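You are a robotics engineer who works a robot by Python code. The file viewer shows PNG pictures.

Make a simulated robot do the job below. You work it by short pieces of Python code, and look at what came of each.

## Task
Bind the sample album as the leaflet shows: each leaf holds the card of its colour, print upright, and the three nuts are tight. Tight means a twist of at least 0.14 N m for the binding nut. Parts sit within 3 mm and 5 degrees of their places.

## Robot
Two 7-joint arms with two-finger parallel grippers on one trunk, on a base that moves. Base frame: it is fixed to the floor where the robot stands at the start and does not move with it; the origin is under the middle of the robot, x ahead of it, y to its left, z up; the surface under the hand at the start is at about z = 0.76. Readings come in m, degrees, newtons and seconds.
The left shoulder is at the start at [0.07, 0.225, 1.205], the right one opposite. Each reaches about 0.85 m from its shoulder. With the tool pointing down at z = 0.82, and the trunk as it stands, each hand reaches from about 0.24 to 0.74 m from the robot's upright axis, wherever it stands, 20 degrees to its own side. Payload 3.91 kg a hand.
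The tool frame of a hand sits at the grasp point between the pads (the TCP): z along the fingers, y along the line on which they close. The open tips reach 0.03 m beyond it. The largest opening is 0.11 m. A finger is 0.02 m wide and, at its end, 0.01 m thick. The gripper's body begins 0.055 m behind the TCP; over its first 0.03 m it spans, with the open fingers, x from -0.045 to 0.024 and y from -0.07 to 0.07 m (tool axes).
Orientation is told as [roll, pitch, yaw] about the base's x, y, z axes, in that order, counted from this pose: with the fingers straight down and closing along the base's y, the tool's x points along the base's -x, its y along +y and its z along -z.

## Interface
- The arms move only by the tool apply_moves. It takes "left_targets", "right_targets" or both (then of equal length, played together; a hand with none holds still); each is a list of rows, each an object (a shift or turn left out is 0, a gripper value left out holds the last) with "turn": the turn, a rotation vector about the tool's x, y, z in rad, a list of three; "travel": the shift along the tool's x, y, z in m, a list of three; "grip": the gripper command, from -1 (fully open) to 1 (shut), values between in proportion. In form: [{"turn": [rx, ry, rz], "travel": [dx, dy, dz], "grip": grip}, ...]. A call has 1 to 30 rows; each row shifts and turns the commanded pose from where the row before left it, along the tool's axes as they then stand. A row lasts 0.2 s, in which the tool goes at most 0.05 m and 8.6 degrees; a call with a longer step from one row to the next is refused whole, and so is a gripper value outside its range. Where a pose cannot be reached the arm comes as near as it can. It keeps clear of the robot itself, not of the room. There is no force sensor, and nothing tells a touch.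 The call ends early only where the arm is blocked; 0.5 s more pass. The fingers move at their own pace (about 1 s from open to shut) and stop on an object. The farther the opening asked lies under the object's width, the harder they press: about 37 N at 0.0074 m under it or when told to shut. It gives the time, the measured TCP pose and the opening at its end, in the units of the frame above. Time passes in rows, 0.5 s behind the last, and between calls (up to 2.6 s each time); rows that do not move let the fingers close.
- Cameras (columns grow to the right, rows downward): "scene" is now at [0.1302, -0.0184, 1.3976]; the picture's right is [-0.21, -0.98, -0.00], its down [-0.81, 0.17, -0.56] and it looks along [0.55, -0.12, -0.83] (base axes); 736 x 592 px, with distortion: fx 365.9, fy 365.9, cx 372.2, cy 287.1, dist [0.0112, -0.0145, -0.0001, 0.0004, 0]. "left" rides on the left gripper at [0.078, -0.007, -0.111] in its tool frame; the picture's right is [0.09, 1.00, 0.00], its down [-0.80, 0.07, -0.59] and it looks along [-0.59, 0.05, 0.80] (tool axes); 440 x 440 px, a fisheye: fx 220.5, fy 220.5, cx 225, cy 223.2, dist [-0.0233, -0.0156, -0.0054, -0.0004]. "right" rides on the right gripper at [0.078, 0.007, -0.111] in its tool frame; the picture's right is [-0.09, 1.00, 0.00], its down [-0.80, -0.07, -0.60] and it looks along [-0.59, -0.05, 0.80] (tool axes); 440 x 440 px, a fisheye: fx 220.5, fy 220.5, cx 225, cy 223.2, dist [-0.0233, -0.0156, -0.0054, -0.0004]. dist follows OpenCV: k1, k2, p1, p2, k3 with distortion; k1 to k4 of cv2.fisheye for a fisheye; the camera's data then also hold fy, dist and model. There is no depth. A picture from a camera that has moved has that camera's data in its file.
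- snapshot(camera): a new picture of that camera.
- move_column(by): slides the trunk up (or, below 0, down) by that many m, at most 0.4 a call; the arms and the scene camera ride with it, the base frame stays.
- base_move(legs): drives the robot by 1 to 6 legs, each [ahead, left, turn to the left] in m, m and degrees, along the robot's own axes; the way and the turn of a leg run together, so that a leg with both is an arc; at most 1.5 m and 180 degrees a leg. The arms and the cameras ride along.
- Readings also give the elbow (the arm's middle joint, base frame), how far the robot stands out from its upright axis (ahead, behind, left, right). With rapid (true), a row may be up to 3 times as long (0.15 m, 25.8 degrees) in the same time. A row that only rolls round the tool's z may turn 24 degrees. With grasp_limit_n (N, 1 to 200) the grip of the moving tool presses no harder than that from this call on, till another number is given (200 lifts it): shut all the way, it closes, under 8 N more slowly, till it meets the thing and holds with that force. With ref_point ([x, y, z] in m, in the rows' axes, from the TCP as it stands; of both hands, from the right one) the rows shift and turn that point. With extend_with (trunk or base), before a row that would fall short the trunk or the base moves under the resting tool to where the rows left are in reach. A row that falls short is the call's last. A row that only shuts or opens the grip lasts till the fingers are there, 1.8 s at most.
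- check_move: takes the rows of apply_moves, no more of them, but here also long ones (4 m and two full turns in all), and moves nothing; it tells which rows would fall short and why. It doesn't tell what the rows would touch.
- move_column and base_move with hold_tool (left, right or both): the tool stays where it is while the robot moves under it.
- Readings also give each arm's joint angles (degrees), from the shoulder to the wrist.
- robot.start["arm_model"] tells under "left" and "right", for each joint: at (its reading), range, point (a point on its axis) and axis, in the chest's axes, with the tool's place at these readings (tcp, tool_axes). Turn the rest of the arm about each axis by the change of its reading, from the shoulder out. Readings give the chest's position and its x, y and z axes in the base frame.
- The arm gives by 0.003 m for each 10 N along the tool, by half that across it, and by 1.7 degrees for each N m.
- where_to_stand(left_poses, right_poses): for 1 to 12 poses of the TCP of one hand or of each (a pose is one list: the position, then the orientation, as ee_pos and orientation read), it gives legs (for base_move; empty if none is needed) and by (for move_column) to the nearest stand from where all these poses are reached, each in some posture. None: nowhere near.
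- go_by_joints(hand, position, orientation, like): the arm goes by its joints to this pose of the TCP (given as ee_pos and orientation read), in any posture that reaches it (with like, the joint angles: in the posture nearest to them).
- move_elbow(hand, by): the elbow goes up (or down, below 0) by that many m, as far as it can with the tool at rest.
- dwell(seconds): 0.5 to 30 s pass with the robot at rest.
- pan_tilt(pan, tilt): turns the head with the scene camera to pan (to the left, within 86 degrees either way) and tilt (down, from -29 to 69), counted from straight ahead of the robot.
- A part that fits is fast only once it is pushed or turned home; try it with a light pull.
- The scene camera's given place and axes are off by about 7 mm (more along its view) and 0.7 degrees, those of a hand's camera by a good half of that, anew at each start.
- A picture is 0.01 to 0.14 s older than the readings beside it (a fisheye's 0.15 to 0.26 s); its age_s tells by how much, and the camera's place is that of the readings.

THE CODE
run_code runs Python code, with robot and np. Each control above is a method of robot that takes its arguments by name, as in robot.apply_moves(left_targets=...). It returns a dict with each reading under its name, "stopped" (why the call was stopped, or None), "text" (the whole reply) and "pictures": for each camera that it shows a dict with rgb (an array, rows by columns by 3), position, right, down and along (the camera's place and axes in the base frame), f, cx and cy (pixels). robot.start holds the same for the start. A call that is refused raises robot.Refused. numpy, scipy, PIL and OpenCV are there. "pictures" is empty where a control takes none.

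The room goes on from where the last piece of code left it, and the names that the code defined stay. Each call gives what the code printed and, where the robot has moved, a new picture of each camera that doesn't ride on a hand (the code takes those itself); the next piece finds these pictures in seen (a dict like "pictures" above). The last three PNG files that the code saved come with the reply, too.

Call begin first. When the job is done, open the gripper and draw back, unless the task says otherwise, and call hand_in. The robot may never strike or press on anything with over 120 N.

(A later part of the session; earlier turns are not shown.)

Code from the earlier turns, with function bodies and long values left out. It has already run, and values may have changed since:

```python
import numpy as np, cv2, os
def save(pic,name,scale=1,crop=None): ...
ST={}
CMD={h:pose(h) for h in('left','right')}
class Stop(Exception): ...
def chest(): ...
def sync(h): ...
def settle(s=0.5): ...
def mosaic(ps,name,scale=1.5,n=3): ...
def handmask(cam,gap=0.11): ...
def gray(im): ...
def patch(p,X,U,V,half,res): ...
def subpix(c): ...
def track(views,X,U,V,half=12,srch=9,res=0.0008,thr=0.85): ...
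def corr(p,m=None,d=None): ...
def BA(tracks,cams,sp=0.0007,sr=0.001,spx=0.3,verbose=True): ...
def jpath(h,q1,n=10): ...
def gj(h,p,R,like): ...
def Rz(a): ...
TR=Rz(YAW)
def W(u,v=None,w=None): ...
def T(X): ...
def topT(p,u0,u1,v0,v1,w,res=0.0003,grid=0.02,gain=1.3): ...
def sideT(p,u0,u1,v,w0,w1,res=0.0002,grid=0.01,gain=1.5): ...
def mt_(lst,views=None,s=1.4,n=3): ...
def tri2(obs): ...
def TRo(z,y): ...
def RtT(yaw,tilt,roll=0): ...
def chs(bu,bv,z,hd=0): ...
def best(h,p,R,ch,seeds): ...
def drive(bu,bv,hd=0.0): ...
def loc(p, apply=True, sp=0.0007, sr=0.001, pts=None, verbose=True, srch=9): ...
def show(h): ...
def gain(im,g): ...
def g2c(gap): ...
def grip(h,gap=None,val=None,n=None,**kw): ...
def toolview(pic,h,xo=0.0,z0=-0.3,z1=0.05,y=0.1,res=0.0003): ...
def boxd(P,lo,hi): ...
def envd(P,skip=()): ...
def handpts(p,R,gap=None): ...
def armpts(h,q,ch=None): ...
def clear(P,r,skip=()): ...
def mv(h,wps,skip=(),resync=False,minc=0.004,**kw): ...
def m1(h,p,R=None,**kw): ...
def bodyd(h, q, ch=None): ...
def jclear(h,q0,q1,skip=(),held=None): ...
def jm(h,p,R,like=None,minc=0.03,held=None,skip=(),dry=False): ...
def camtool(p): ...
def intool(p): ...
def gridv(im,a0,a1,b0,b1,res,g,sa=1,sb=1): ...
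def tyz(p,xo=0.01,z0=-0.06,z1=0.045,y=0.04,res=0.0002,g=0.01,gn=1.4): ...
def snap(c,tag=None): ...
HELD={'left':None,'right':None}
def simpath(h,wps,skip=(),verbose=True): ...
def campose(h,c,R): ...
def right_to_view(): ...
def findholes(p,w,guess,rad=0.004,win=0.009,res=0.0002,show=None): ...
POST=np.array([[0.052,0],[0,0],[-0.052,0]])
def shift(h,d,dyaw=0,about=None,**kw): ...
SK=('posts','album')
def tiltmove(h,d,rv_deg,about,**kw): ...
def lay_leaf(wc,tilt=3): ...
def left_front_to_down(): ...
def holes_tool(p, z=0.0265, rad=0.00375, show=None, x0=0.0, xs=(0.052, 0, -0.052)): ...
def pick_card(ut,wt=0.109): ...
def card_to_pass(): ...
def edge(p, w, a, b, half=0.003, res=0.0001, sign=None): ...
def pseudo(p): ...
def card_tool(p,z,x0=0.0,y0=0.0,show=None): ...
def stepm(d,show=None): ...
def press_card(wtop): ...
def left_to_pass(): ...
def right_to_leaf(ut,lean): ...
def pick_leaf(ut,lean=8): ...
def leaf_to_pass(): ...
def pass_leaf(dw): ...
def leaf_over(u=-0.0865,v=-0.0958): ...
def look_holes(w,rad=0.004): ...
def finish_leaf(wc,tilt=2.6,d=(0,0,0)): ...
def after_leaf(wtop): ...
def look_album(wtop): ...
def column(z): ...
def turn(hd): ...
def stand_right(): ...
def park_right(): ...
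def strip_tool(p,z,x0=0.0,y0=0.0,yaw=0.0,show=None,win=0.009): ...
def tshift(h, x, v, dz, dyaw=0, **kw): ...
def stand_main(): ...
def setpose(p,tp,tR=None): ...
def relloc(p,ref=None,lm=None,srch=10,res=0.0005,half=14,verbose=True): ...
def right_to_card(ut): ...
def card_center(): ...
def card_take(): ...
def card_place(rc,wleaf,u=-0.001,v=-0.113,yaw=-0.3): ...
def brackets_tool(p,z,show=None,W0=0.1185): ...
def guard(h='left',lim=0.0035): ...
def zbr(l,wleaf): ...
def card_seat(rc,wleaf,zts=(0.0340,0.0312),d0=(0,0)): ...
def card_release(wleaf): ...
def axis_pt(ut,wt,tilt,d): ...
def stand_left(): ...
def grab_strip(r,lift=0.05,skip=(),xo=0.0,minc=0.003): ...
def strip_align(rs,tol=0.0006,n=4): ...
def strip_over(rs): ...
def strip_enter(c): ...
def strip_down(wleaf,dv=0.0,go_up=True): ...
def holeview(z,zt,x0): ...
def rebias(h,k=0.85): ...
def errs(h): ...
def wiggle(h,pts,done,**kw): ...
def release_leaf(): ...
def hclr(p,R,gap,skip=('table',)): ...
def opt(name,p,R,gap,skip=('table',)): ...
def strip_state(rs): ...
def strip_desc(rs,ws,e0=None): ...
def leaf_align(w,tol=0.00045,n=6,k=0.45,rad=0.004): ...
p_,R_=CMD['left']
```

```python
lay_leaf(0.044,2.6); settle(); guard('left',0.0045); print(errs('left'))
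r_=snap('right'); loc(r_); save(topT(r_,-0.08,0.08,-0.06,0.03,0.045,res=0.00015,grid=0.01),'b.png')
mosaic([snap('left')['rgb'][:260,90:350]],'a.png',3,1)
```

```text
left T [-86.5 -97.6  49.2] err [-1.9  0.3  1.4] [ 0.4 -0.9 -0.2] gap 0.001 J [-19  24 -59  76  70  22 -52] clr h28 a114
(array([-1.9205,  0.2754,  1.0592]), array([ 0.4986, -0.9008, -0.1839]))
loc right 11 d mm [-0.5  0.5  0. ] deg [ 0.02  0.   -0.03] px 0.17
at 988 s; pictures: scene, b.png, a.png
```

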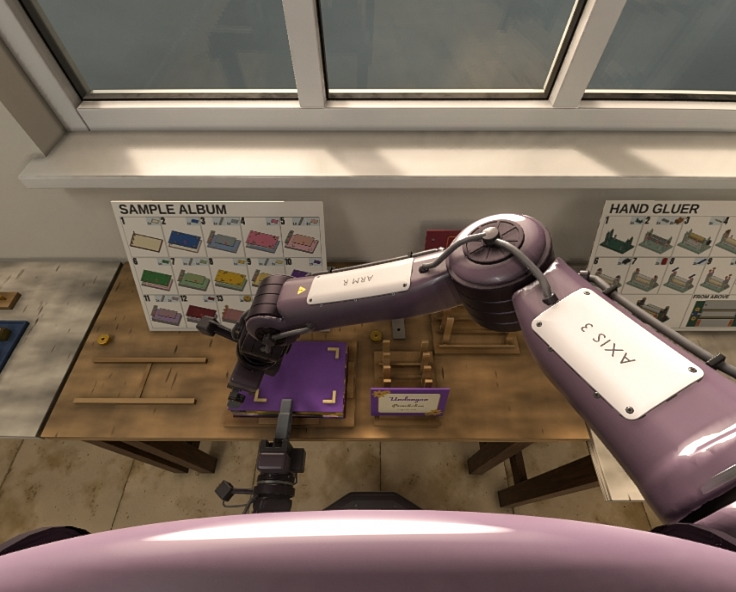

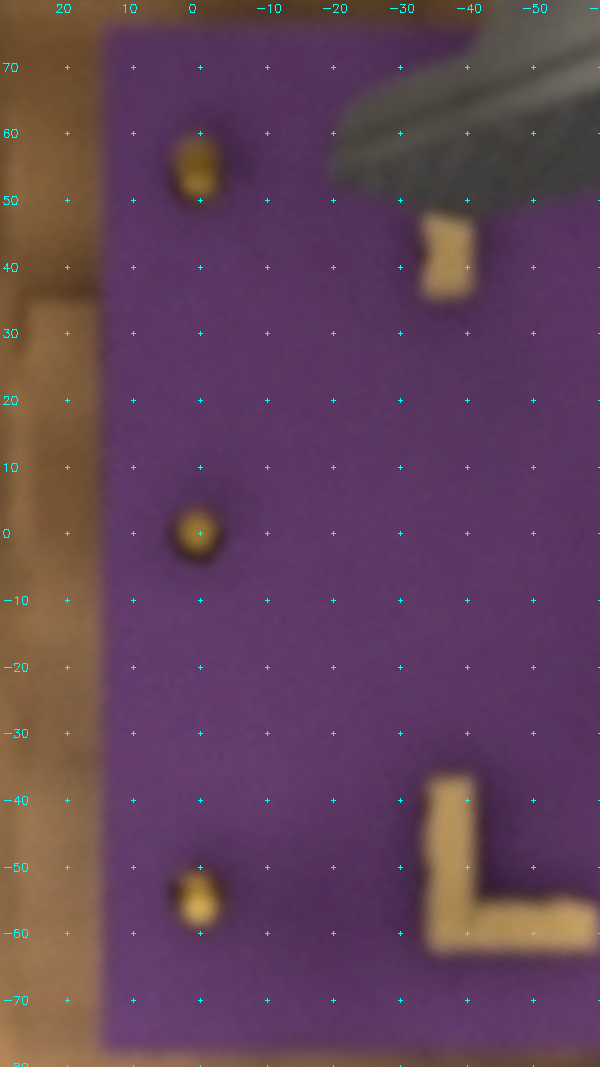

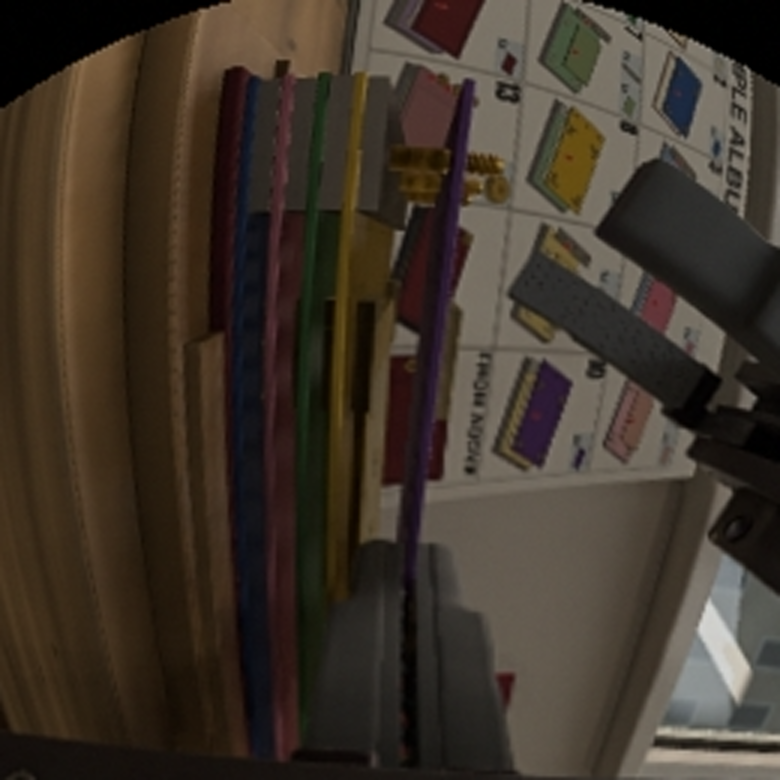

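```python
ok=wiggle('left',[(0.7,0.0),(0.7,0.6),(0.7,-0.6),(1.3,0),(0,0.5),(0,-0.5)],lambda e,r: abs(r[1])<0.45)
settle(); print(errs('left'))
mosaic([snap('left')['rgb'][:260,90:350]],'a.png',3,1)
```

```text
left T [-86.4 -97.6  49. ] err [-2.5  0.3  1.2] [ 0.6 -0.9 -0.2] gap 0.001 J [-19  24 -59  76  70  22 -52] clr h28 a114
left T [-85.7 -97.8  47.3] err [-1.8 -0.5 -0.5] [-0.2 -0.1 -0.3] gap 0.0009 J [-19  24 -59  76  69  21 -52] clr h28 a114
free at [0.0007 0.0006]
(array([-2.3608, -0.7519, -0.3408]), array([-0.1998,  0.1003, -0.1802]))
at 989 s; pictures: scene, a.png
```

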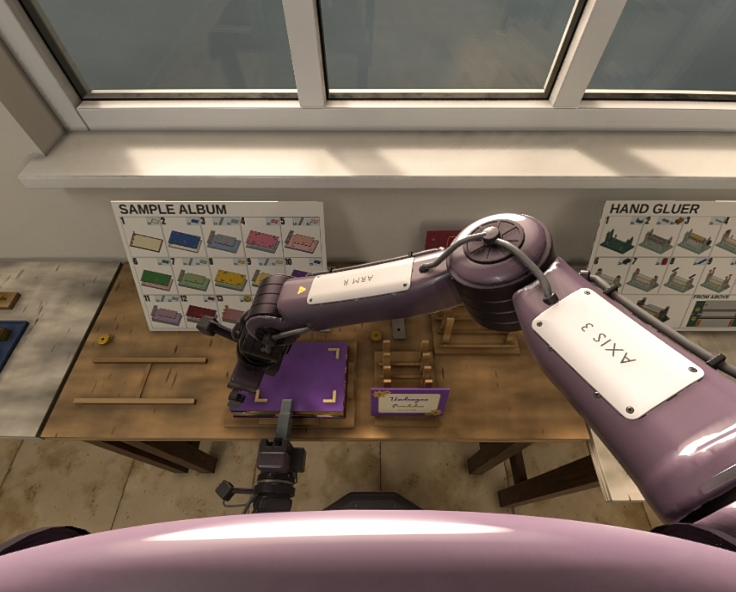

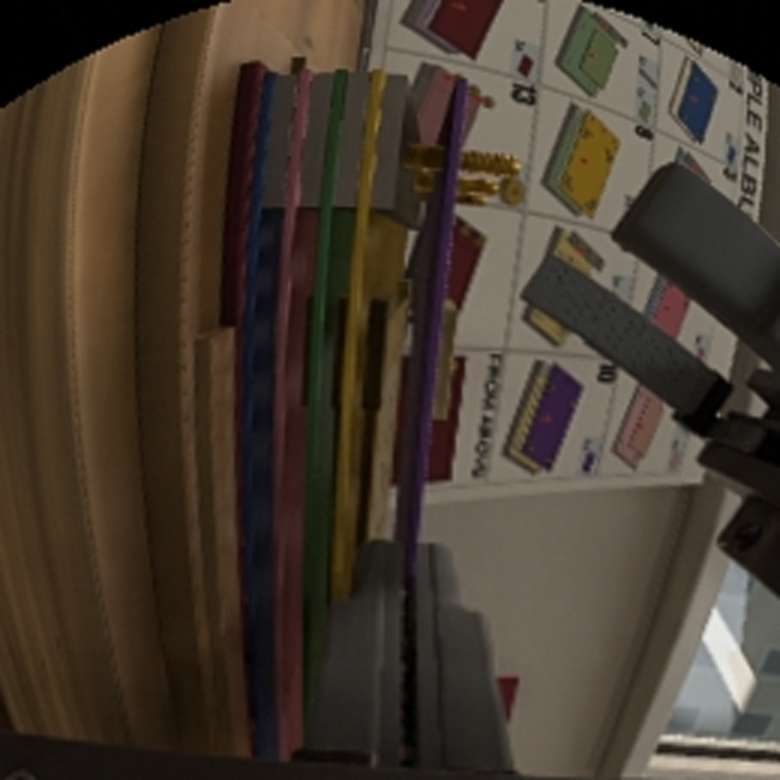

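```python
release_leaf()
r_=snap('right'); loc(r_); save(topT(r_,-0.08,0.08,-0.06,0.03,0.039,res=0.00015,grid=0.01),'c.png')
```

```text
left gap 0.0058 None
left T [-114.5  -97.3   48.5] err [-0.6 -0.   0.7] [-0.3  0.2 -0.2] gap 0.0061 J [-23  24 -58  78  70  24 -53] clr h31 a144
loc right 11 d mm [-0.6  0.6  0.1] deg [ 0.03  0.01 -0.02] px 0.17
at 991 s; pictures: scene, a.png, c.png
```

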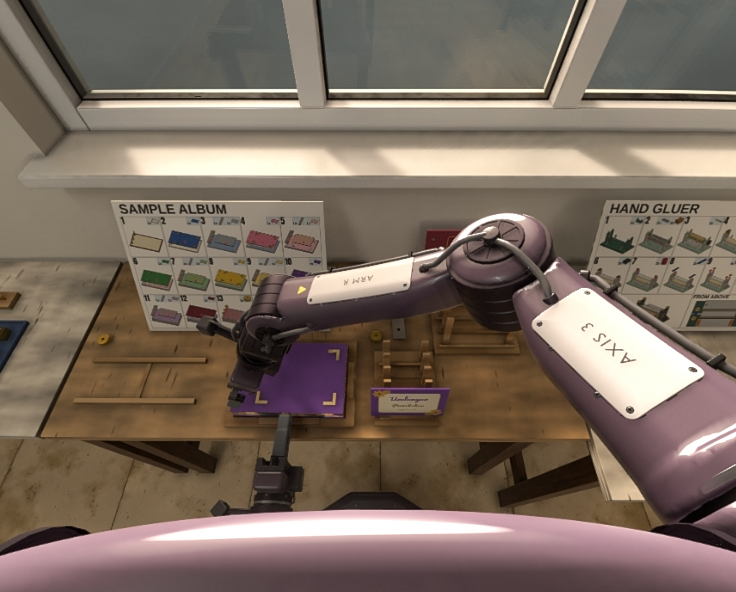

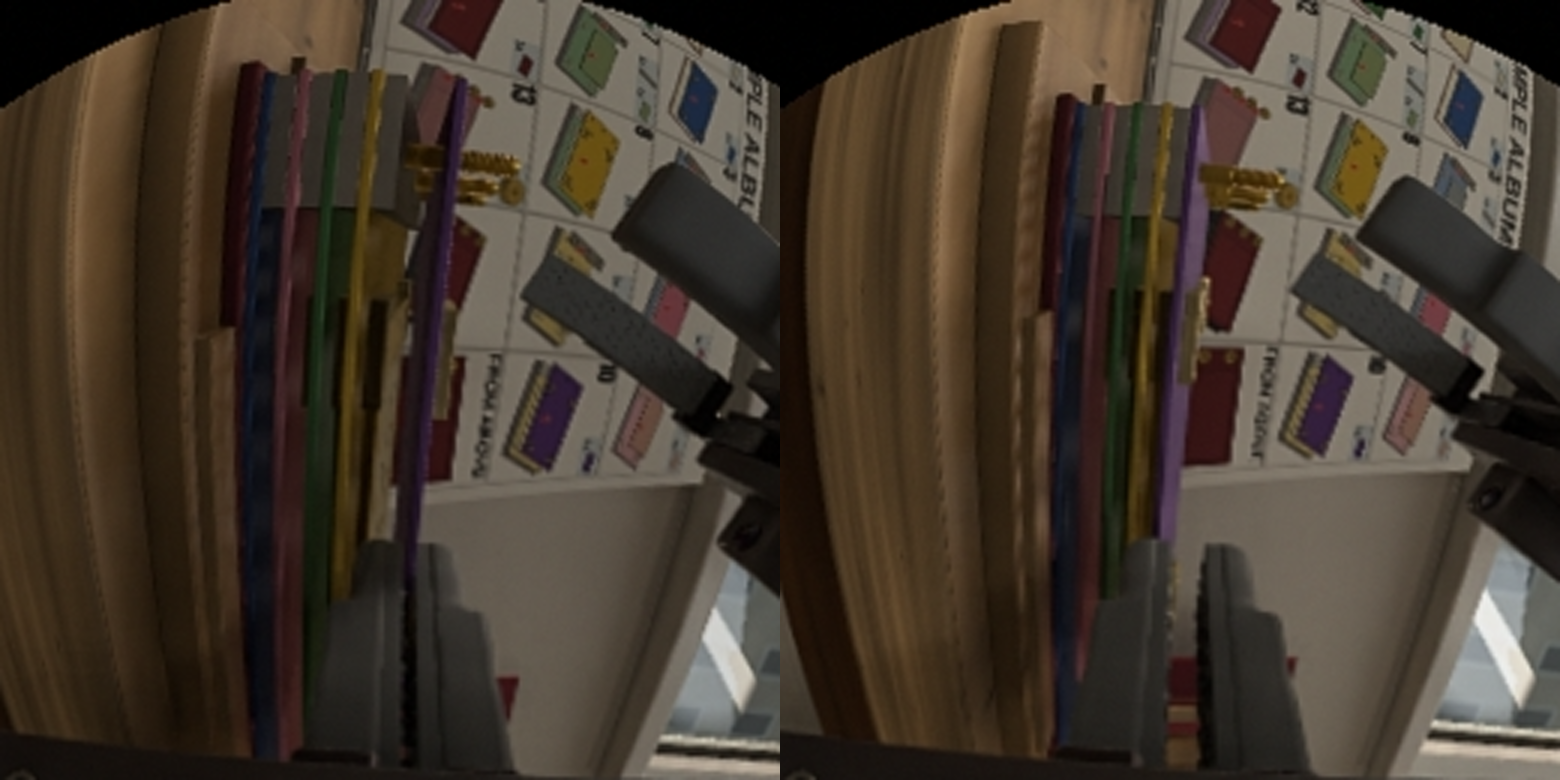

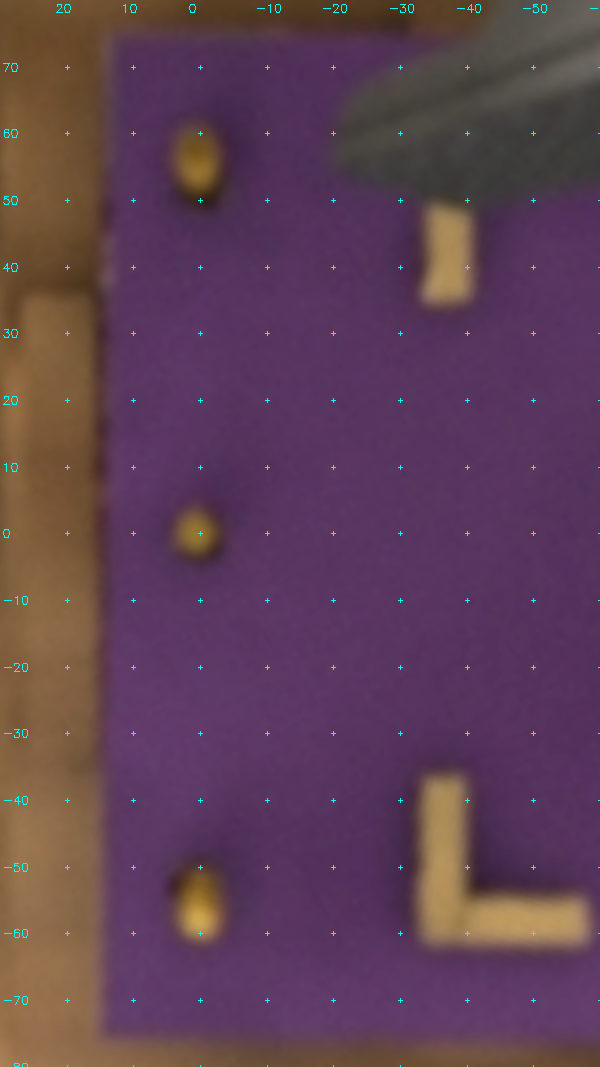

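```python
after_leaf(0.039)
stand_right(); rebias('left'); rebias('right')
q0=np.array(ST['left_joint angles']); ch=chest()
for u in (0.179,0.169,0.153):
    opt('u%.3f'%u,(u,-0.320,0.030),RtT(2,0,0),0.044)
```

```text
right T [ -29.7 -381.9  269.8] err [ 0.3 -1.9 -0.2] [ 0.4  0.  -0.1] gap 0.1103 J [ 102   42 -109  129  -72   -9  -24] clr h42 a291
left T [-127.  -100.2  167. ] err [-3.2 -2.9 -0.8] [-0.3  0.2 -0.2] gap 0.0061 J [-32  38 -59 111  70  18 -69] clr h48 a213
left gap 0.1097 None
left T [-31.1 -80.7 189.3] err [-1.1 -0.7 -0.7] [ 0.1 -0.1  0. ] gap 0.1097 J [ 23  68 -45 126 -58 -25 -50] clr h82 a246
left T [ -10.9 -100.5  115.1] err [-0.9 -0.5  0.1] [-0.3  0.2 -0.3] gap 0.1097 J [ 31  44 -58 110 -76 -52 -43] clr h41 a188
loc left 3 d mm [0.2 0.4 0.7] deg [ 0.01 -0.01  0.04] px 0.32
right T [ -42.3 -561.5  338.6] err [-2.3 -1.5 -1.4] [ 0.3  0.1 -0. ] gap 0.1103 J [ 101   95 -104  116  -68   40  -52] clr h140 a317
left T [ -10.5 -140.4  291.5] err [-0.5 -0.4  1.5] [-0.1  0.2 -0.1] gap 0.1097 J [ 63  59 -65 131 -75 -16 -37] clr h56 a333
base [-0.4104 -0.2688] -24.68 None
chest z 1.224
left T [   5.  -324.   195.7] elbow [-0.01  0.07  0.39] J [62.5, 59.2, -65.2, 131.1, -74.8, -16.7, -37.0]
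right T [-202.4 -690.8  243.3] elbow [-0.57 -0.77  0.46] J [101.4, 95.3, -103.6, 116.0, -68.5, 39.5, -51.5]
rebias left [ 0.6  0.6 -0.4]
rebias right [ 0.8  0.2 -0.5]
u0.179 {'lrack': 11} ik 0.0000 mg 12 [ 74  28 -96  62 -72  -6 -30] arm 54 sill
u0.169 {'lrack': 11} ik 0.0000 mg 13 [ 74  29 -96  65 -71  -7 -27] arm 63 sill
u0.153 {'cards': 36, 'lrack': 11} ik 0.0000 mg 13 [ 74  30 -97  70 -71  -8 -24] arm 78 sill
at 1013 s; pictures: scene, b.png
```

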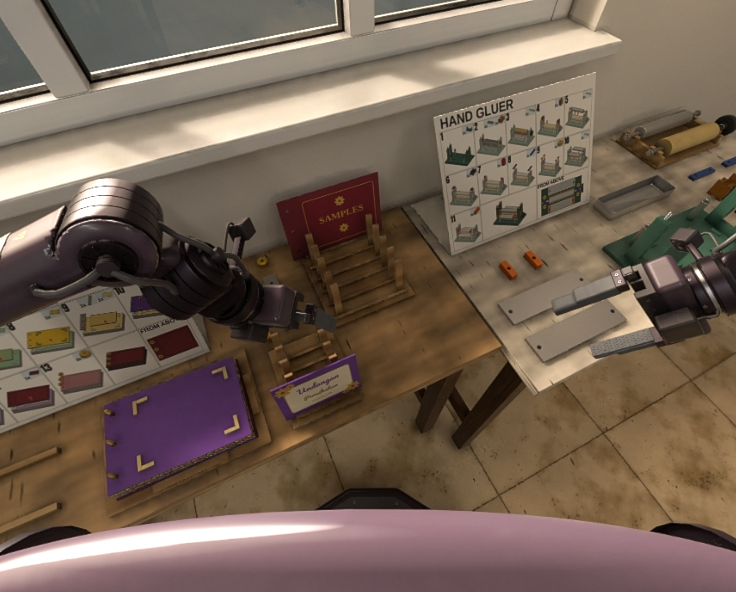

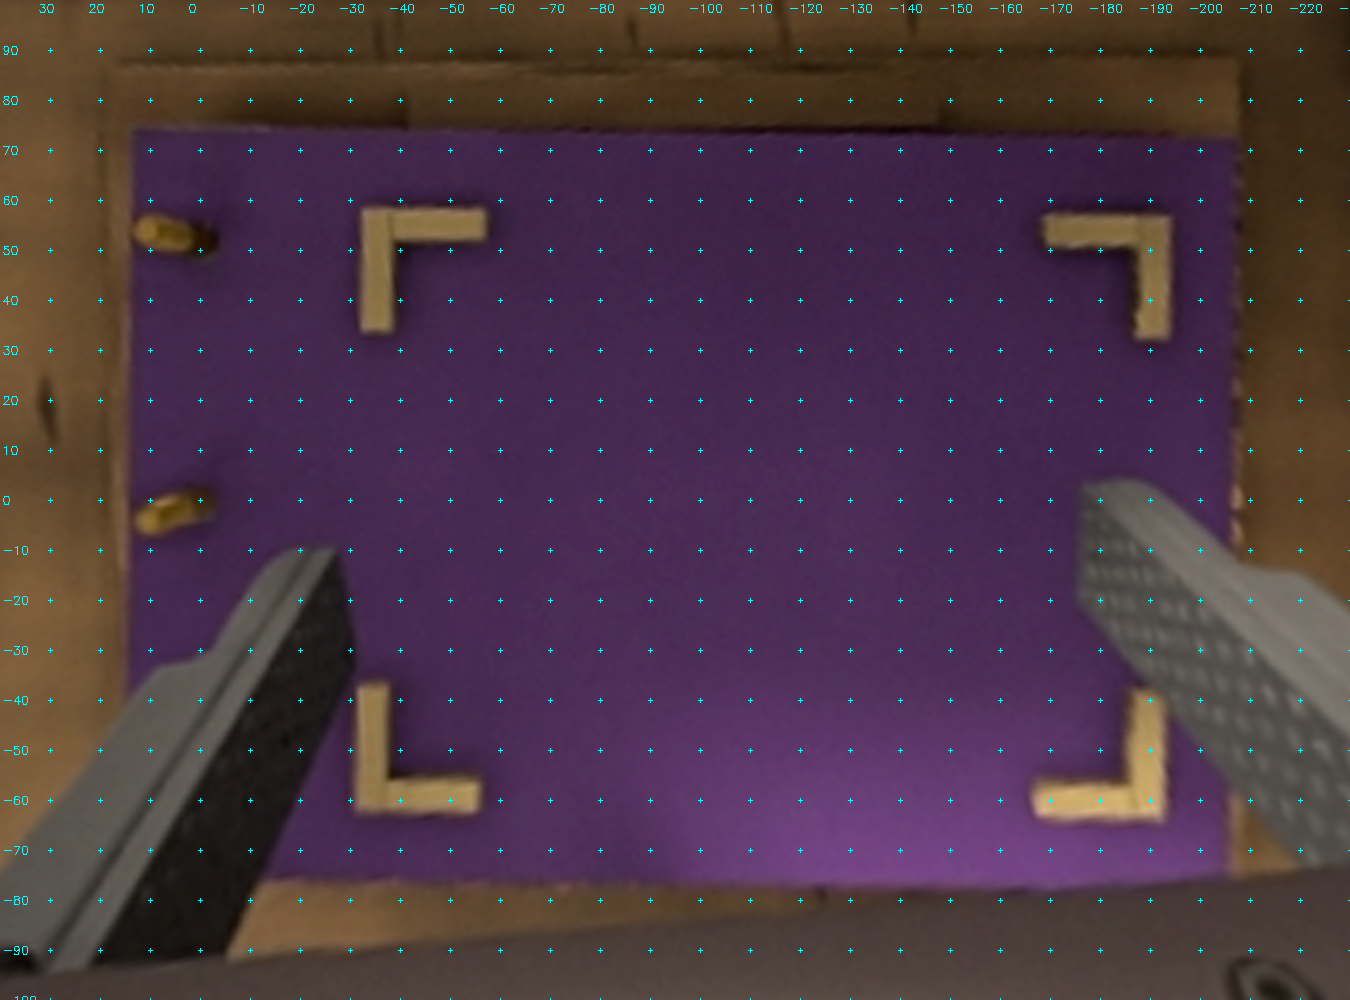

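```python
grip('left',0.044,n=1); xo=0.008
R2=RtT(2,0,0)
mv('left',[(W(0.10,-0.315,0.185),RtT(-20,12,-10)),(W(0.155,-0.32,0.13),RtT(2,4,0)),(W(0.179-xo,-0.3203,0.06),R2)],step=0.02,dstep=6,minc=0.01); rebias('left')
l=snap('left'); r=strip_tool(l,0.056,x0=xo,show='c.png'); save(l,'a.png',2)
```

```text
left gap 0.0439 None
left T [ 173.2 -319.9   60.1] err [2.2 0.4 0.1] [ 0.  -0.1  0.1] gap 0.0439 J [  87   30 -113   73  -66    4  -18] clr h27 a70
rebias left [2.6 0.6 0.5]
strip in tool: x 4.88 v 0.08 ztop 56.70 yaw 0.32 midres [ 0.1  -0.07]
at 1018 s; pictures: scene, c.png, a.png
```

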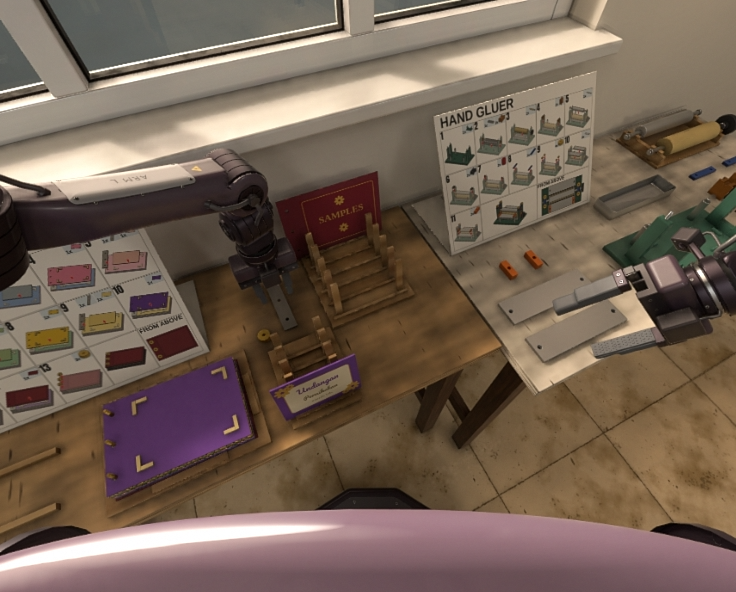

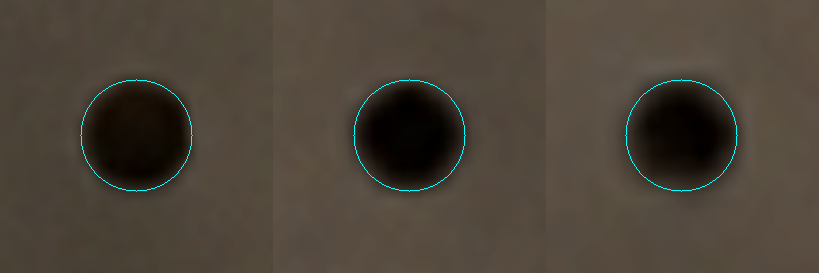

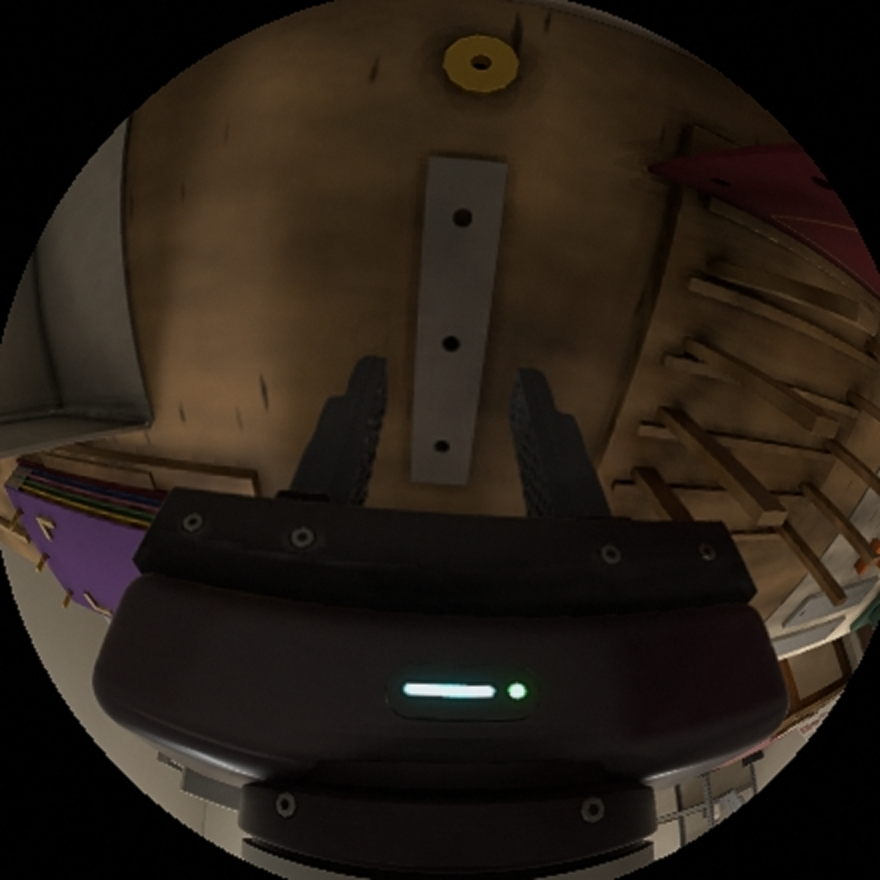

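```python
rs=grab_strip(r,xo=xo,lift=0.06)
wps=[(W(0.165,-0.315,0.155),RtT(-3,5,0)),(W(0.12,-0.30,0.18),RtT(-12,12,0)),(W(0.02,-0.27,0.19),RtT(-25,15,0))]
print(simpath('left',wps))
```

```text
left T [ 167.7 -320.2   34.3] err [-2.5 -0.3 -0.5] [ 0.1 -0.  -0.3] gap 0.0439 J [  84   28 -113   72  -63    3  -18] clr h11 a78
strip in tool: x 10.66 v -0.02 ztop 30.30 yaw 0.22 midres [ 0.07 -0.12]
left T [ 171.4 -321.6   30.6] err [-1.4 -1.8 -0.5] [ 0.1 -0.  -0.3] gap 0.0439 J [  84   28 -114   70  -63    3  -19] clr h11 a75
strip in tool: x 7.66 v 0.64 ztop 27.65 yaw 0.24 midres [ 0.02 -0.02]
left gap 0.0265 None
left T [ 171.1 -321.6   90.9] err [-1.7 -1.8 -0.2] [ 0.2 -0.  -0.3] gap 0.0265 J [  90   31 -112   76  -69    5  -17] clr h20 a69
strip in tool: x 7.18 v -0.02 ztop 27.31 yaw 0.06 midres [-0.02 -0.21]
  sim left hand 22 mm held:cards arm 73 mm sill margin 9
(np.float64(0.022017733938875572), np.float64(0.07346181054490131), np.float64(8.773445698369343))
at 1024 s; pictures: scene, c.png, a.png
```

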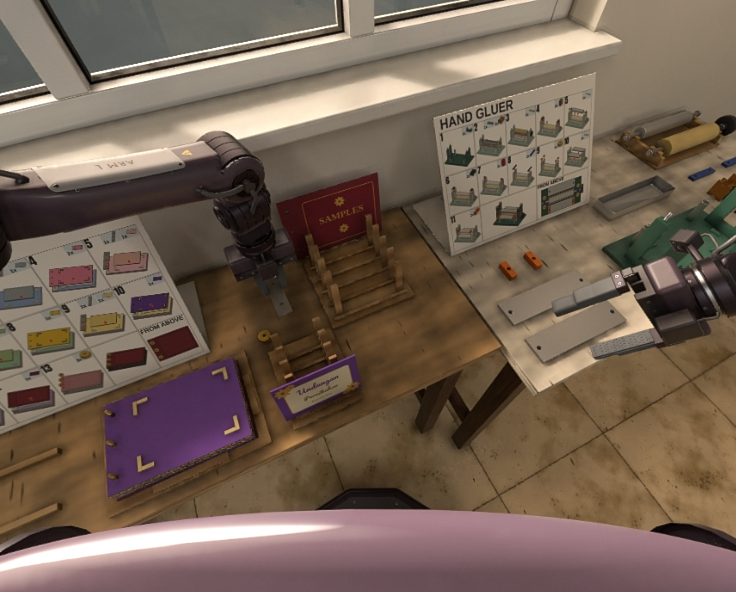

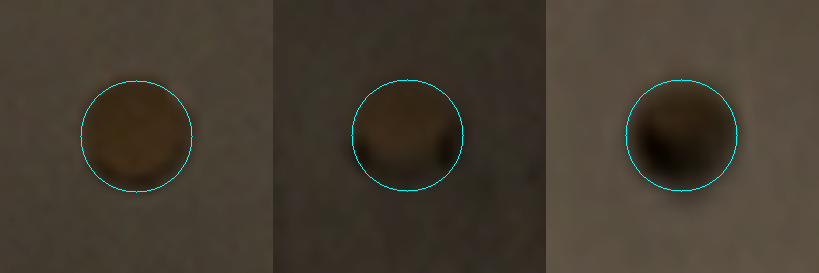

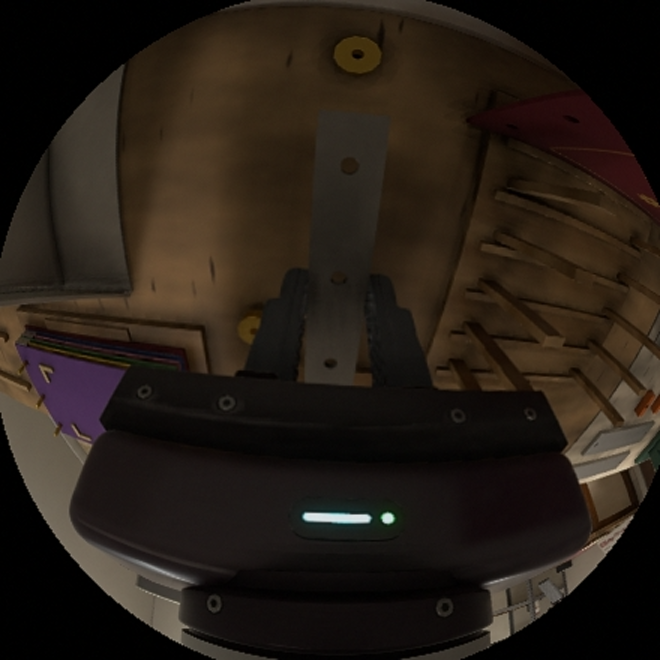

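```python
mv('left',wps,step=0.02,dstep=5,minc=0.012)
stand_main(); rebias('left'); rebias('right')
l=snap('left'); r2=strip_tool(l,0.027,x0=xo,show='c.png')
if abs(r2[2]-rs[2])>0.0012 or abs(r2[0]-rs[0])>0.001: raise Stop('moved')
rs=tuple((np.array(rs)+np.array(r2))/2); print(rs)
c=strip_over(rs)
l=snap('left'); save(holeview(rs[2],0,rs[0]),'b.png'); save(l,'a.png',4,(150,50,300,270))
```

```text
left T [  15.6 -270.5  189.5] err [-4.4 -0.5 -0.5] [-0.  -0.  -0.1] gap 0.0265 J [ 108   52 -113  133  -73  -13  -11] clr h22 a207
chest z 1.319
base [-0.4099 -0.2677] 0.3200000000000003 None
left T [-21.3 -90.  285.3] elbow [-0.15  0.18  0.62] J [108.6, 51.5, -114.1, 133.5, -72.6, -12.9, -10.8]
right T [ -44.2 -565.4  337.9] elbow [-0.35 -0.79  0.55] J [102.8, 95.4, -105.2, 115.8, -68.5, 39.3, -51.7]
rebias left [-0.4  1.3 -0.1]
rebias right [0.2 0.4 1.3]
strip in tool: x 7.47 v 0.02 ztop 27.49 yaw 0.36 midres [-0.52  0.35]
(np.float64(0.007327639163118417), np.float64(-9.851967052752642e-07), np.float64(0.02739966584733494), np.float64(0.20816719599277672))
left T [ -6.1  -1.1 111.8] err [ 1.2 -1.1  1.8] [-0.1 -0.1  0. ] gap 0.0265 J [  87   54 -123  105  -56  -10  -42] clr h76 a183
left T [-7.7  1.1 93. ] err [-0.4  1.1 -1.4] [-0.2 -0.1 -0.1] gap 0.0265 J [  84   53 -123  102  -54  -11  -44] clr h64 a166
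relloc n 17 TCP [-9.46  0.52 93.7 ] was [-8.1  1.4 94.7] rot [-0.1   0.06 -0.23] px 0.17
  strip centre [-2.17  0.44 62.3 ] yaw -0.02
left T [-8.8 -0.7 93.2] err [-2.9 -0.4 -1.3] [-0.2 -0.1 -0.1] gap 0.0265 J [  84   53 -123  102  -54  -11  -44] clr h65 a166
relloc n 16 TCP [-8.49  0.11 93.06] was [-8.6 -0.3 93.5] rot [-0.12 -0.05 -0.2 ] px 0.17
  strip centre [-1.14  0.01 61.67] yaw 0.01
left T [-6.5  1.5 93.9] err [-1.3  1.8 -1.1] [-0.2 -0.1 -0.1] gap 0.0265 J [  84   53 -123  102  -54  -11  -44] clr h65 a167
relloc n 17 TCP [-7.74  0.69 93.58] was [-6.3  1.1 94.6] rot [-0.12 -0.07 -0.24] px 0.27
  strip centre [-0.38  0.6  62.19] yaw -0.03
left T [-6.2 -0.4 95.5] err [-1.2  0.2  0.3] [-0.2 -0.1 -0.1] gap 0.0265 J [  84   52 -123  102  -54  -11  -43] clr h65 a168
relloc n 17 TCP [-6.94 -0.3  94.65] was [-5.7 -0.4 95.9] rot [-0.12 -0.08 -0.27] px 0.25
  strip centre [ 0.44 -0.41 63.26] yaw -0.07
width 0.029221870644967098 TCP [-5.7445 -0.4096 95.8946]
at 1040 s; pictures: scene, c.png, b.png, a.png
```

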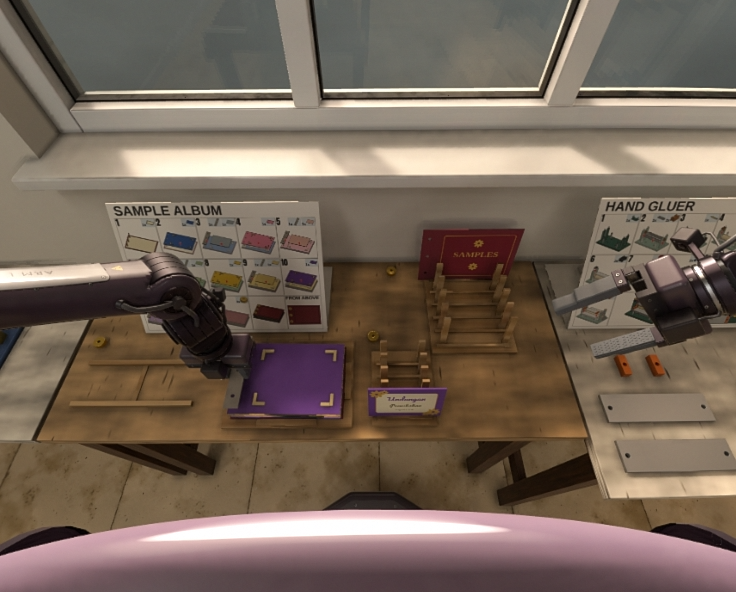

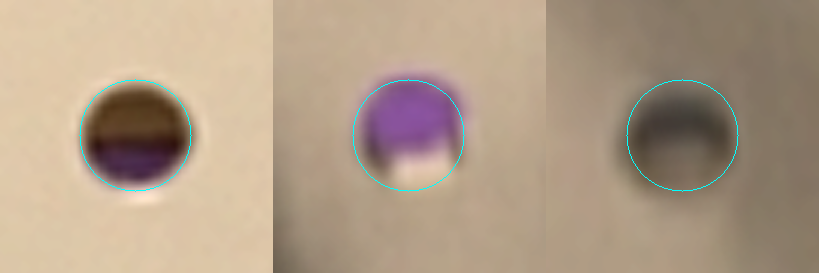

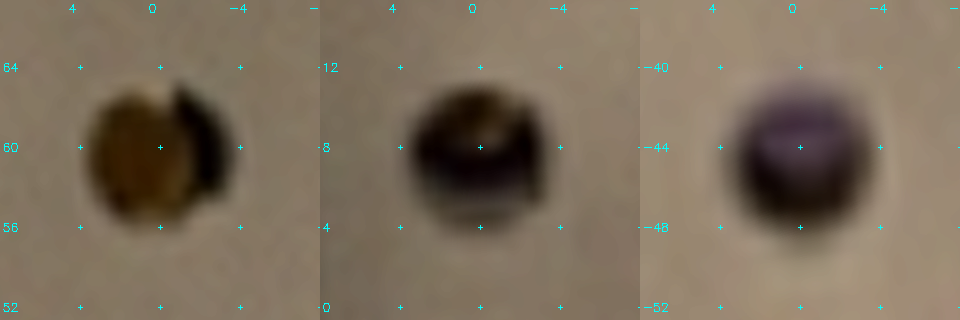

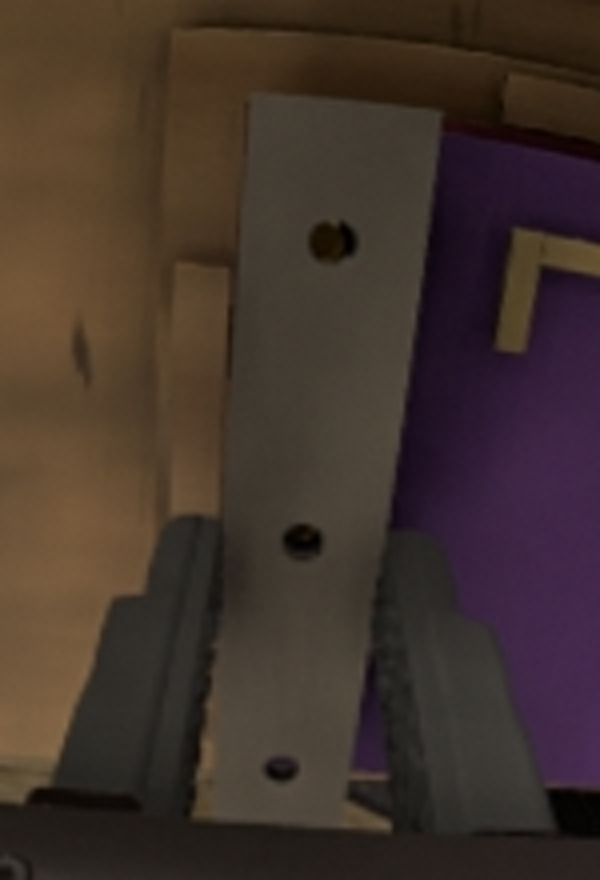

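```python
rs=(0.0074,0.0,0.0274,0.05)
ok=strip_desc(rs,[0.0615,0.0575,0.053,0.0495,0.0465,0.0435])
save(holeview(rs[2],0,rs[0]),'b.png')
```

```text
strip centre [ 0.46 -0.44 63.13] yaw -0.22 vis err [-2.1  0.3 -0.7]
left T [-6.2 -0.3 93.8] err [-1.   0.1  0.2] [-0.2 -0.1 -0.2] gap 0.0265 J [  84   52 -123  102  -54  -11  -44] clr h64 a166
  strip centre [ 0.26 -0.33 60.92] yaw -0.23 vis err [-2.   0.2 -1.3]
left T [-4.5  1.5 90.1] err [ 0.8  1.8 -0.1] [-0.1 -0.1 -0.2] gap 0.0265 J [  84   52 -123  102  -53  -11  -44] clr h60 a163
  strip centre [ 0.25 -0.02 58.06] yaw -0.14 vis err [-1.9  0.4 -0.7]
left T [-7.8 -0.7 85.1] err [-2.4 -0.4 -0. ] [-0.   0.1  0. ] gap 0.0265 J [  83   52 -123  101  -53  -11  -43] clr h55 a158
  strip centre [-0.09 -0.67 53.13] yaw 0.28 vis err [-2.1 -0.4 -0.6]
left T [-7.3 -1.6 81.6] err [-1.9 -1.7  0.1] [-0.1  0.1  0.4] gap 0.0265 J [  83   52 -123  100  -52  -11  -44] clr h51 a154
  strip centre [-0.29 -0.06 49.7 ] yaw 0.34 vis err [-2.2 -0.1 -0.4]
left T [-5.9  1.  78.1] err [-0.7  1.  -0.2] [-0. -0.  0.] gap 0.0265 J [  82   51 -123  100  -52  -11  -44] clr h48 a151
  strip centre [-0.16  0.54 46.34] yaw -0.20 vis err [-2.3  0.5 -0.5]
left T [-5.9  0.9 77.9] err [-0.8  1.1  2.5] [ 0.1 -0.1  0. ] gap 0.0265 J [  82   51 -123  100  -52  -11  -44] clr h45 a151
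  strip centre [-0.1   0.41 46.18] yaw -0.13 vis err [-2.3  0.6  2.1]
HUNG
width 0.029323503680977643 TCP [-6.0154  0.0026 78.784 ]
at 1047 s; pictures: scene, b.png
```

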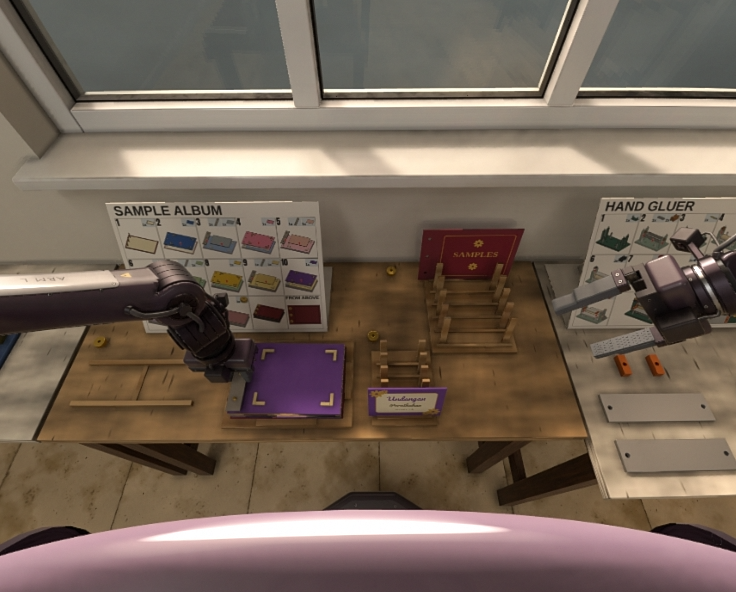

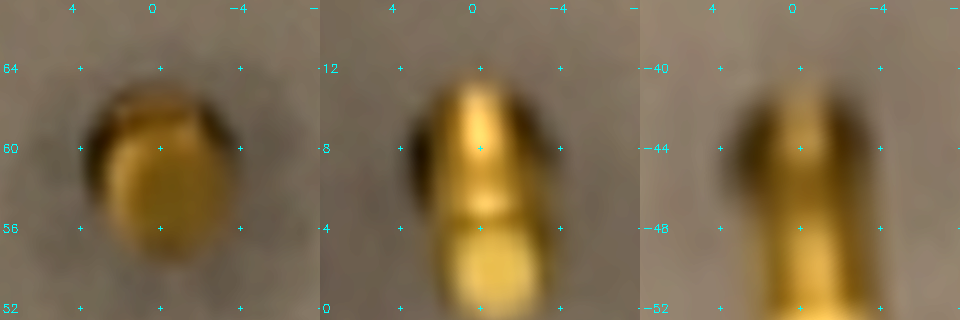

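```python
shift('left',(0,0,0.001),step=0.002,skip=SK,minc=-1)
cur=np.zeros(2); free_=False
for q in [(0,-0.6),(0.5,-0.6),(-0.5,-0.6),(-0.5,-1.1),(0.5,-1.1),(0.6,0),(-0.6,0)]:
    q=np.array(q)*1e-3; d=q-cur; cur=q
    shift('left',(d[0],d[1],0),step=0.001,skip=SK,minc=-1); guard()
    c,ya,e=strip_state(rs)
    if c[2]<0.0453: free_=True; break
print(free_)
save(holeview(rs[2],0,rs[0]),'b.png')
```

```text
left T [-5.8  0.8 77.9] err [-0.7  1.   1.5] [ 0.1 -0.1  0. ] gap 0.0265 J [  82   51 -123  100  -52  -11  -44] clr h46 a151
left T [-5.8  0.8 77.9] err [-0.7  1.6  1.5] [ 0.1 -0.1  0. ] gap 0.0265 J [  82   51 -123  100  -52  -11  -44] clr h46 a151
  strip centre [ 0.04  0.29 46.17] yaw -0.16 vis err [-2.2  1.1  1.1]
left T [-5.8  0.7 77.9] err [-1.1  1.5  1.5] [ 0.1 -0.1 -0.1] gap 0.0265 J [  82   51 -123  100  -52  -11  -44] clr h46 a151
  strip centre [ 0.13  0.24 46.14] yaw -0.20 vis err [-2.6  1.   1.1]
left T [-5.7  0.7 77.9] err [-0.   1.5  1.5] [ 0.1 -0.1 -0.1] gap 0.0265 J [  82   51 -123  100  -52  -11  -44] clr h46 a150
  strip centre [ 0.13  0.2  46.18] yaw -0.19 vis err [-1.6  1.   1.1]
left T [-5.7  0.5 77.9] err [-0.   1.8  1.5] [ 0.1 -0.1  0. ] gap 0.0265 J [  82   51 -123  100  -52  -11  -44] clr h46 a150
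  strip centre [ 0.18  0.05 46.13] yaw -0.13 vis err [-1.6  1.3  1.1]
left T [-6.4 -0.  77.3] err [-1.8  1.3  0.9] [ 0.1 -0.   0. ] gap 0.0265 J [  82   51 -123  100  -52  -11  -44] clr h46 a150
  strip centre [ 0.22 -0.03 46.21] yaw -0.15 vis err [-2.5  1.3  1.2]
left T [-6.3 -0.  77.3] err [-1.8  0.2  0.9] [0. 0. 0.] gap 0.0265 J [  82   51 -123  100  -52  -11  -44] clr h46 a150
  strip centre [ 0.29 -0.16 46.17] yaw -0.18 vis err [-2.5  0.1  1.1]
left T [-6.3 -0.  77.3] err [-0.6  0.2  0.9] [ 0.   0.  -0.1] gap 0.0265 J [  82   51 -123  100  -52  -11  -44] clr h46 a151
  strip centre [ 0.34 -0.16 46.18] yaw -0.21 vis err [-1.3  0.1  1.1]
False
width 0.029517057722046006 TCP [-6.7782  0.1396 78.4981]
at 1054 s; pictures: scene, b.png
```

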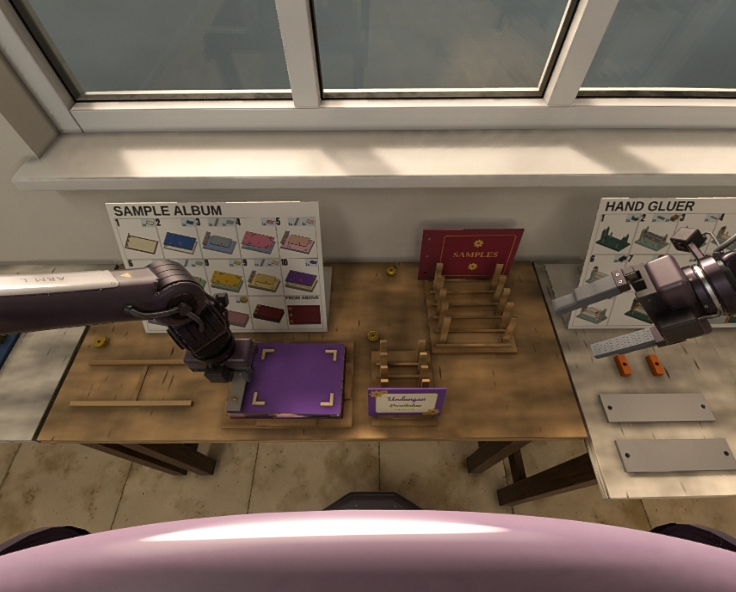

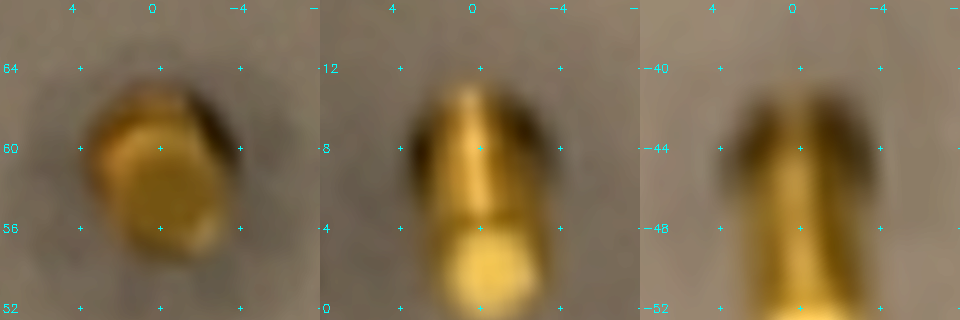

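```python
def strip_try(rs,tgt,wup=0.048,wdn=0.044):
    c,ya,e=strip_state(rs)
    shift('left',(0,0,wup-c[2]+max(e[2]+0.5,0)*1e-3),step=0.002,skip=SK,minc=-1)
    for i in range(4):
        c,ya,e=strip_state(rs); d=np.array(tgt)-c[:2]
        if np.linalg.norm(d)<0.00035 and abs(ya)<0.25: break
        shift('left',(d[0]*0.6,d[1]*0.6,0),dyaw=-ya*0.5 if abs(ya)>0.18 else 0,about=c,step=0.002,skip=SK,minc=-1); guard('left',0.0045)
    c,ya,e=strip_state(rs)
    shift('left',(0,0,wdn-c[2]),step=0.002,skip=SK,minc=-1); guard('left',0.0045)
    c,ya,e=strip_state(rs); return c[2]<wdn+0.0012
ok=strip_try(rs,(-0.0005,0.0001)); print(ok)
save(holeview(rs[2],0,rs[0]),'b.png')
```

```text
strip centre [ 0.35 -0.18 46.17] yaw -0.20 vis err [-1.3  0.1  1.1]
left T [-6.5  0.3 78.8] err [-0.8  0.5 -1.1] [ 0.   0.1 -0.1] gap 0.0265 J [  82   51 -123  100  -52  -11  -44] clr h50 a151
  strip centre [-0.17  0.09 47.2 ] yaw -0.19 vis err [-1.7  0.4 -1.3]
  strip centre [ 0.17 -0.13 47.16] yaw -0.19 vis err [-1.4  0.1 -1.3]
left T [-4.9  0.  76.8] err [0.8 0.2 0.1] [ 0.   0.1 -0.1] gap 0.0265 J [  82   51 -123   99  -52  -11  -44] clr h47 a149
  strip centre [ 0.17 -0.08 44.69] yaw -0.22 vis err [-1.4  0.1 -0.6]
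True
width 0.029521679930272746 TCP [-5.6982 -0.4851 77.3061]
at 1057 s; pictures: scene, b.png
```

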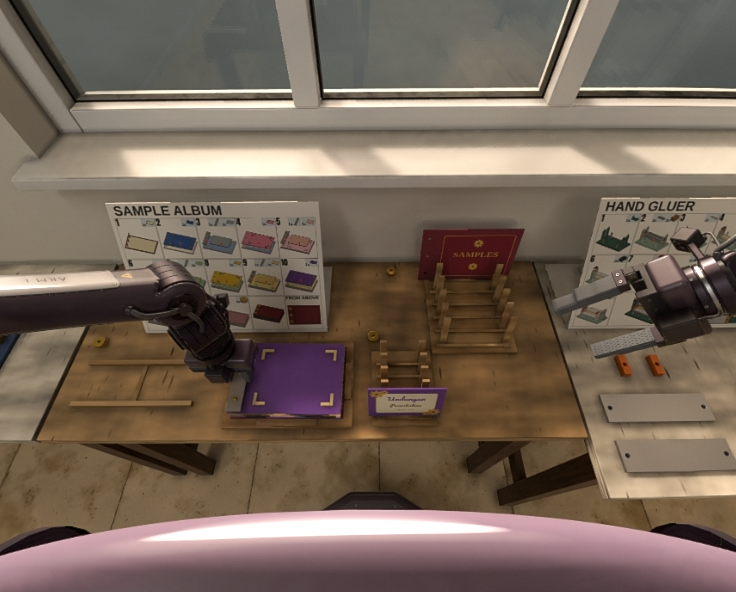

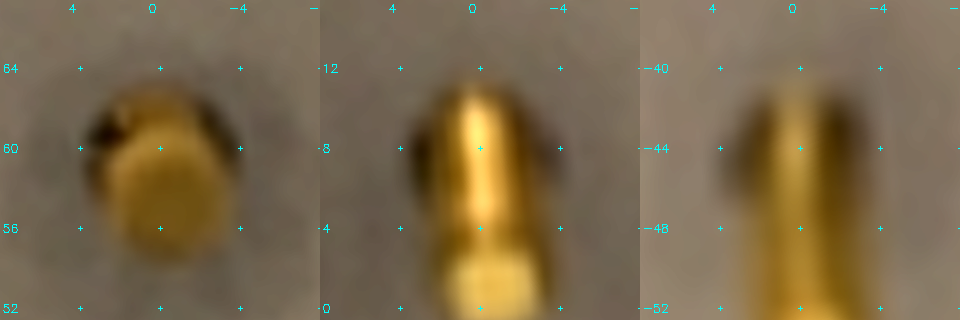

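```python
rs=(0.0078,0.0,0.0274,0.05)
ok=strip_desc(rs,[0.042,0.0394])
if ok:
    grip('left',0.036,n=2); HELD['left']=None
    shift('left',(0,0,0.045),step=0.015,skip=SK); settle()
    l=snap('left'); save(l,'a.png',2); print(T(l['tp']),strip_tool(l,T(l['tp'])[2]-0.043,x0=xo))
```

```text
strip centre [ 0.58 -0.17 44.77] yaw -0.21 vis err [-1.4  0.1 -0.6]
left T [-6.2 -0.4 72.2] err [-0.1 -0.3 -1.8] [ 0.   0.1 -0.2] gap 0.0265 J [  81   51 -123   99  -51  -11  -45] clr h44 a145
  strip centre [ 0.48 -0.13 41.05] yaw -0.23 vis err [-1.2  0.1 -1.5]
left T [-7.  -0.2 72.6] err [-0.7 -0.1  0.3] [-0.1  0.3  0.2] gap 0.0265 J [  81   51 -123   99  -51  -11  -44] clr h42 a144
  strip centre [-0.8  -0.05 39.85] yaw 0.25 vis err [-2.2  0.  -1.1]
left gap 0.0358 None
left T [ -8.2   1.  115.8] err [-2.   1.  -1.5] [-0.1  0.3  0.2] gap 0.0358 J [  87   54 -122  105  -57  -10  -42] clr h57 a189
strip in tool: x 8.02 v -0.53 ztop 73.69 yaw 0.13 midres [ 0.01 -0.08]
[-0.0077  0.0007  0.1171] (np.float64(0.008021643953750412), np.float64(-0.0005251760685679984), np.float64(0.07368655646134663), np.float64(0.126315156470766))
at 1063 s; pictures: scene, a.png
```

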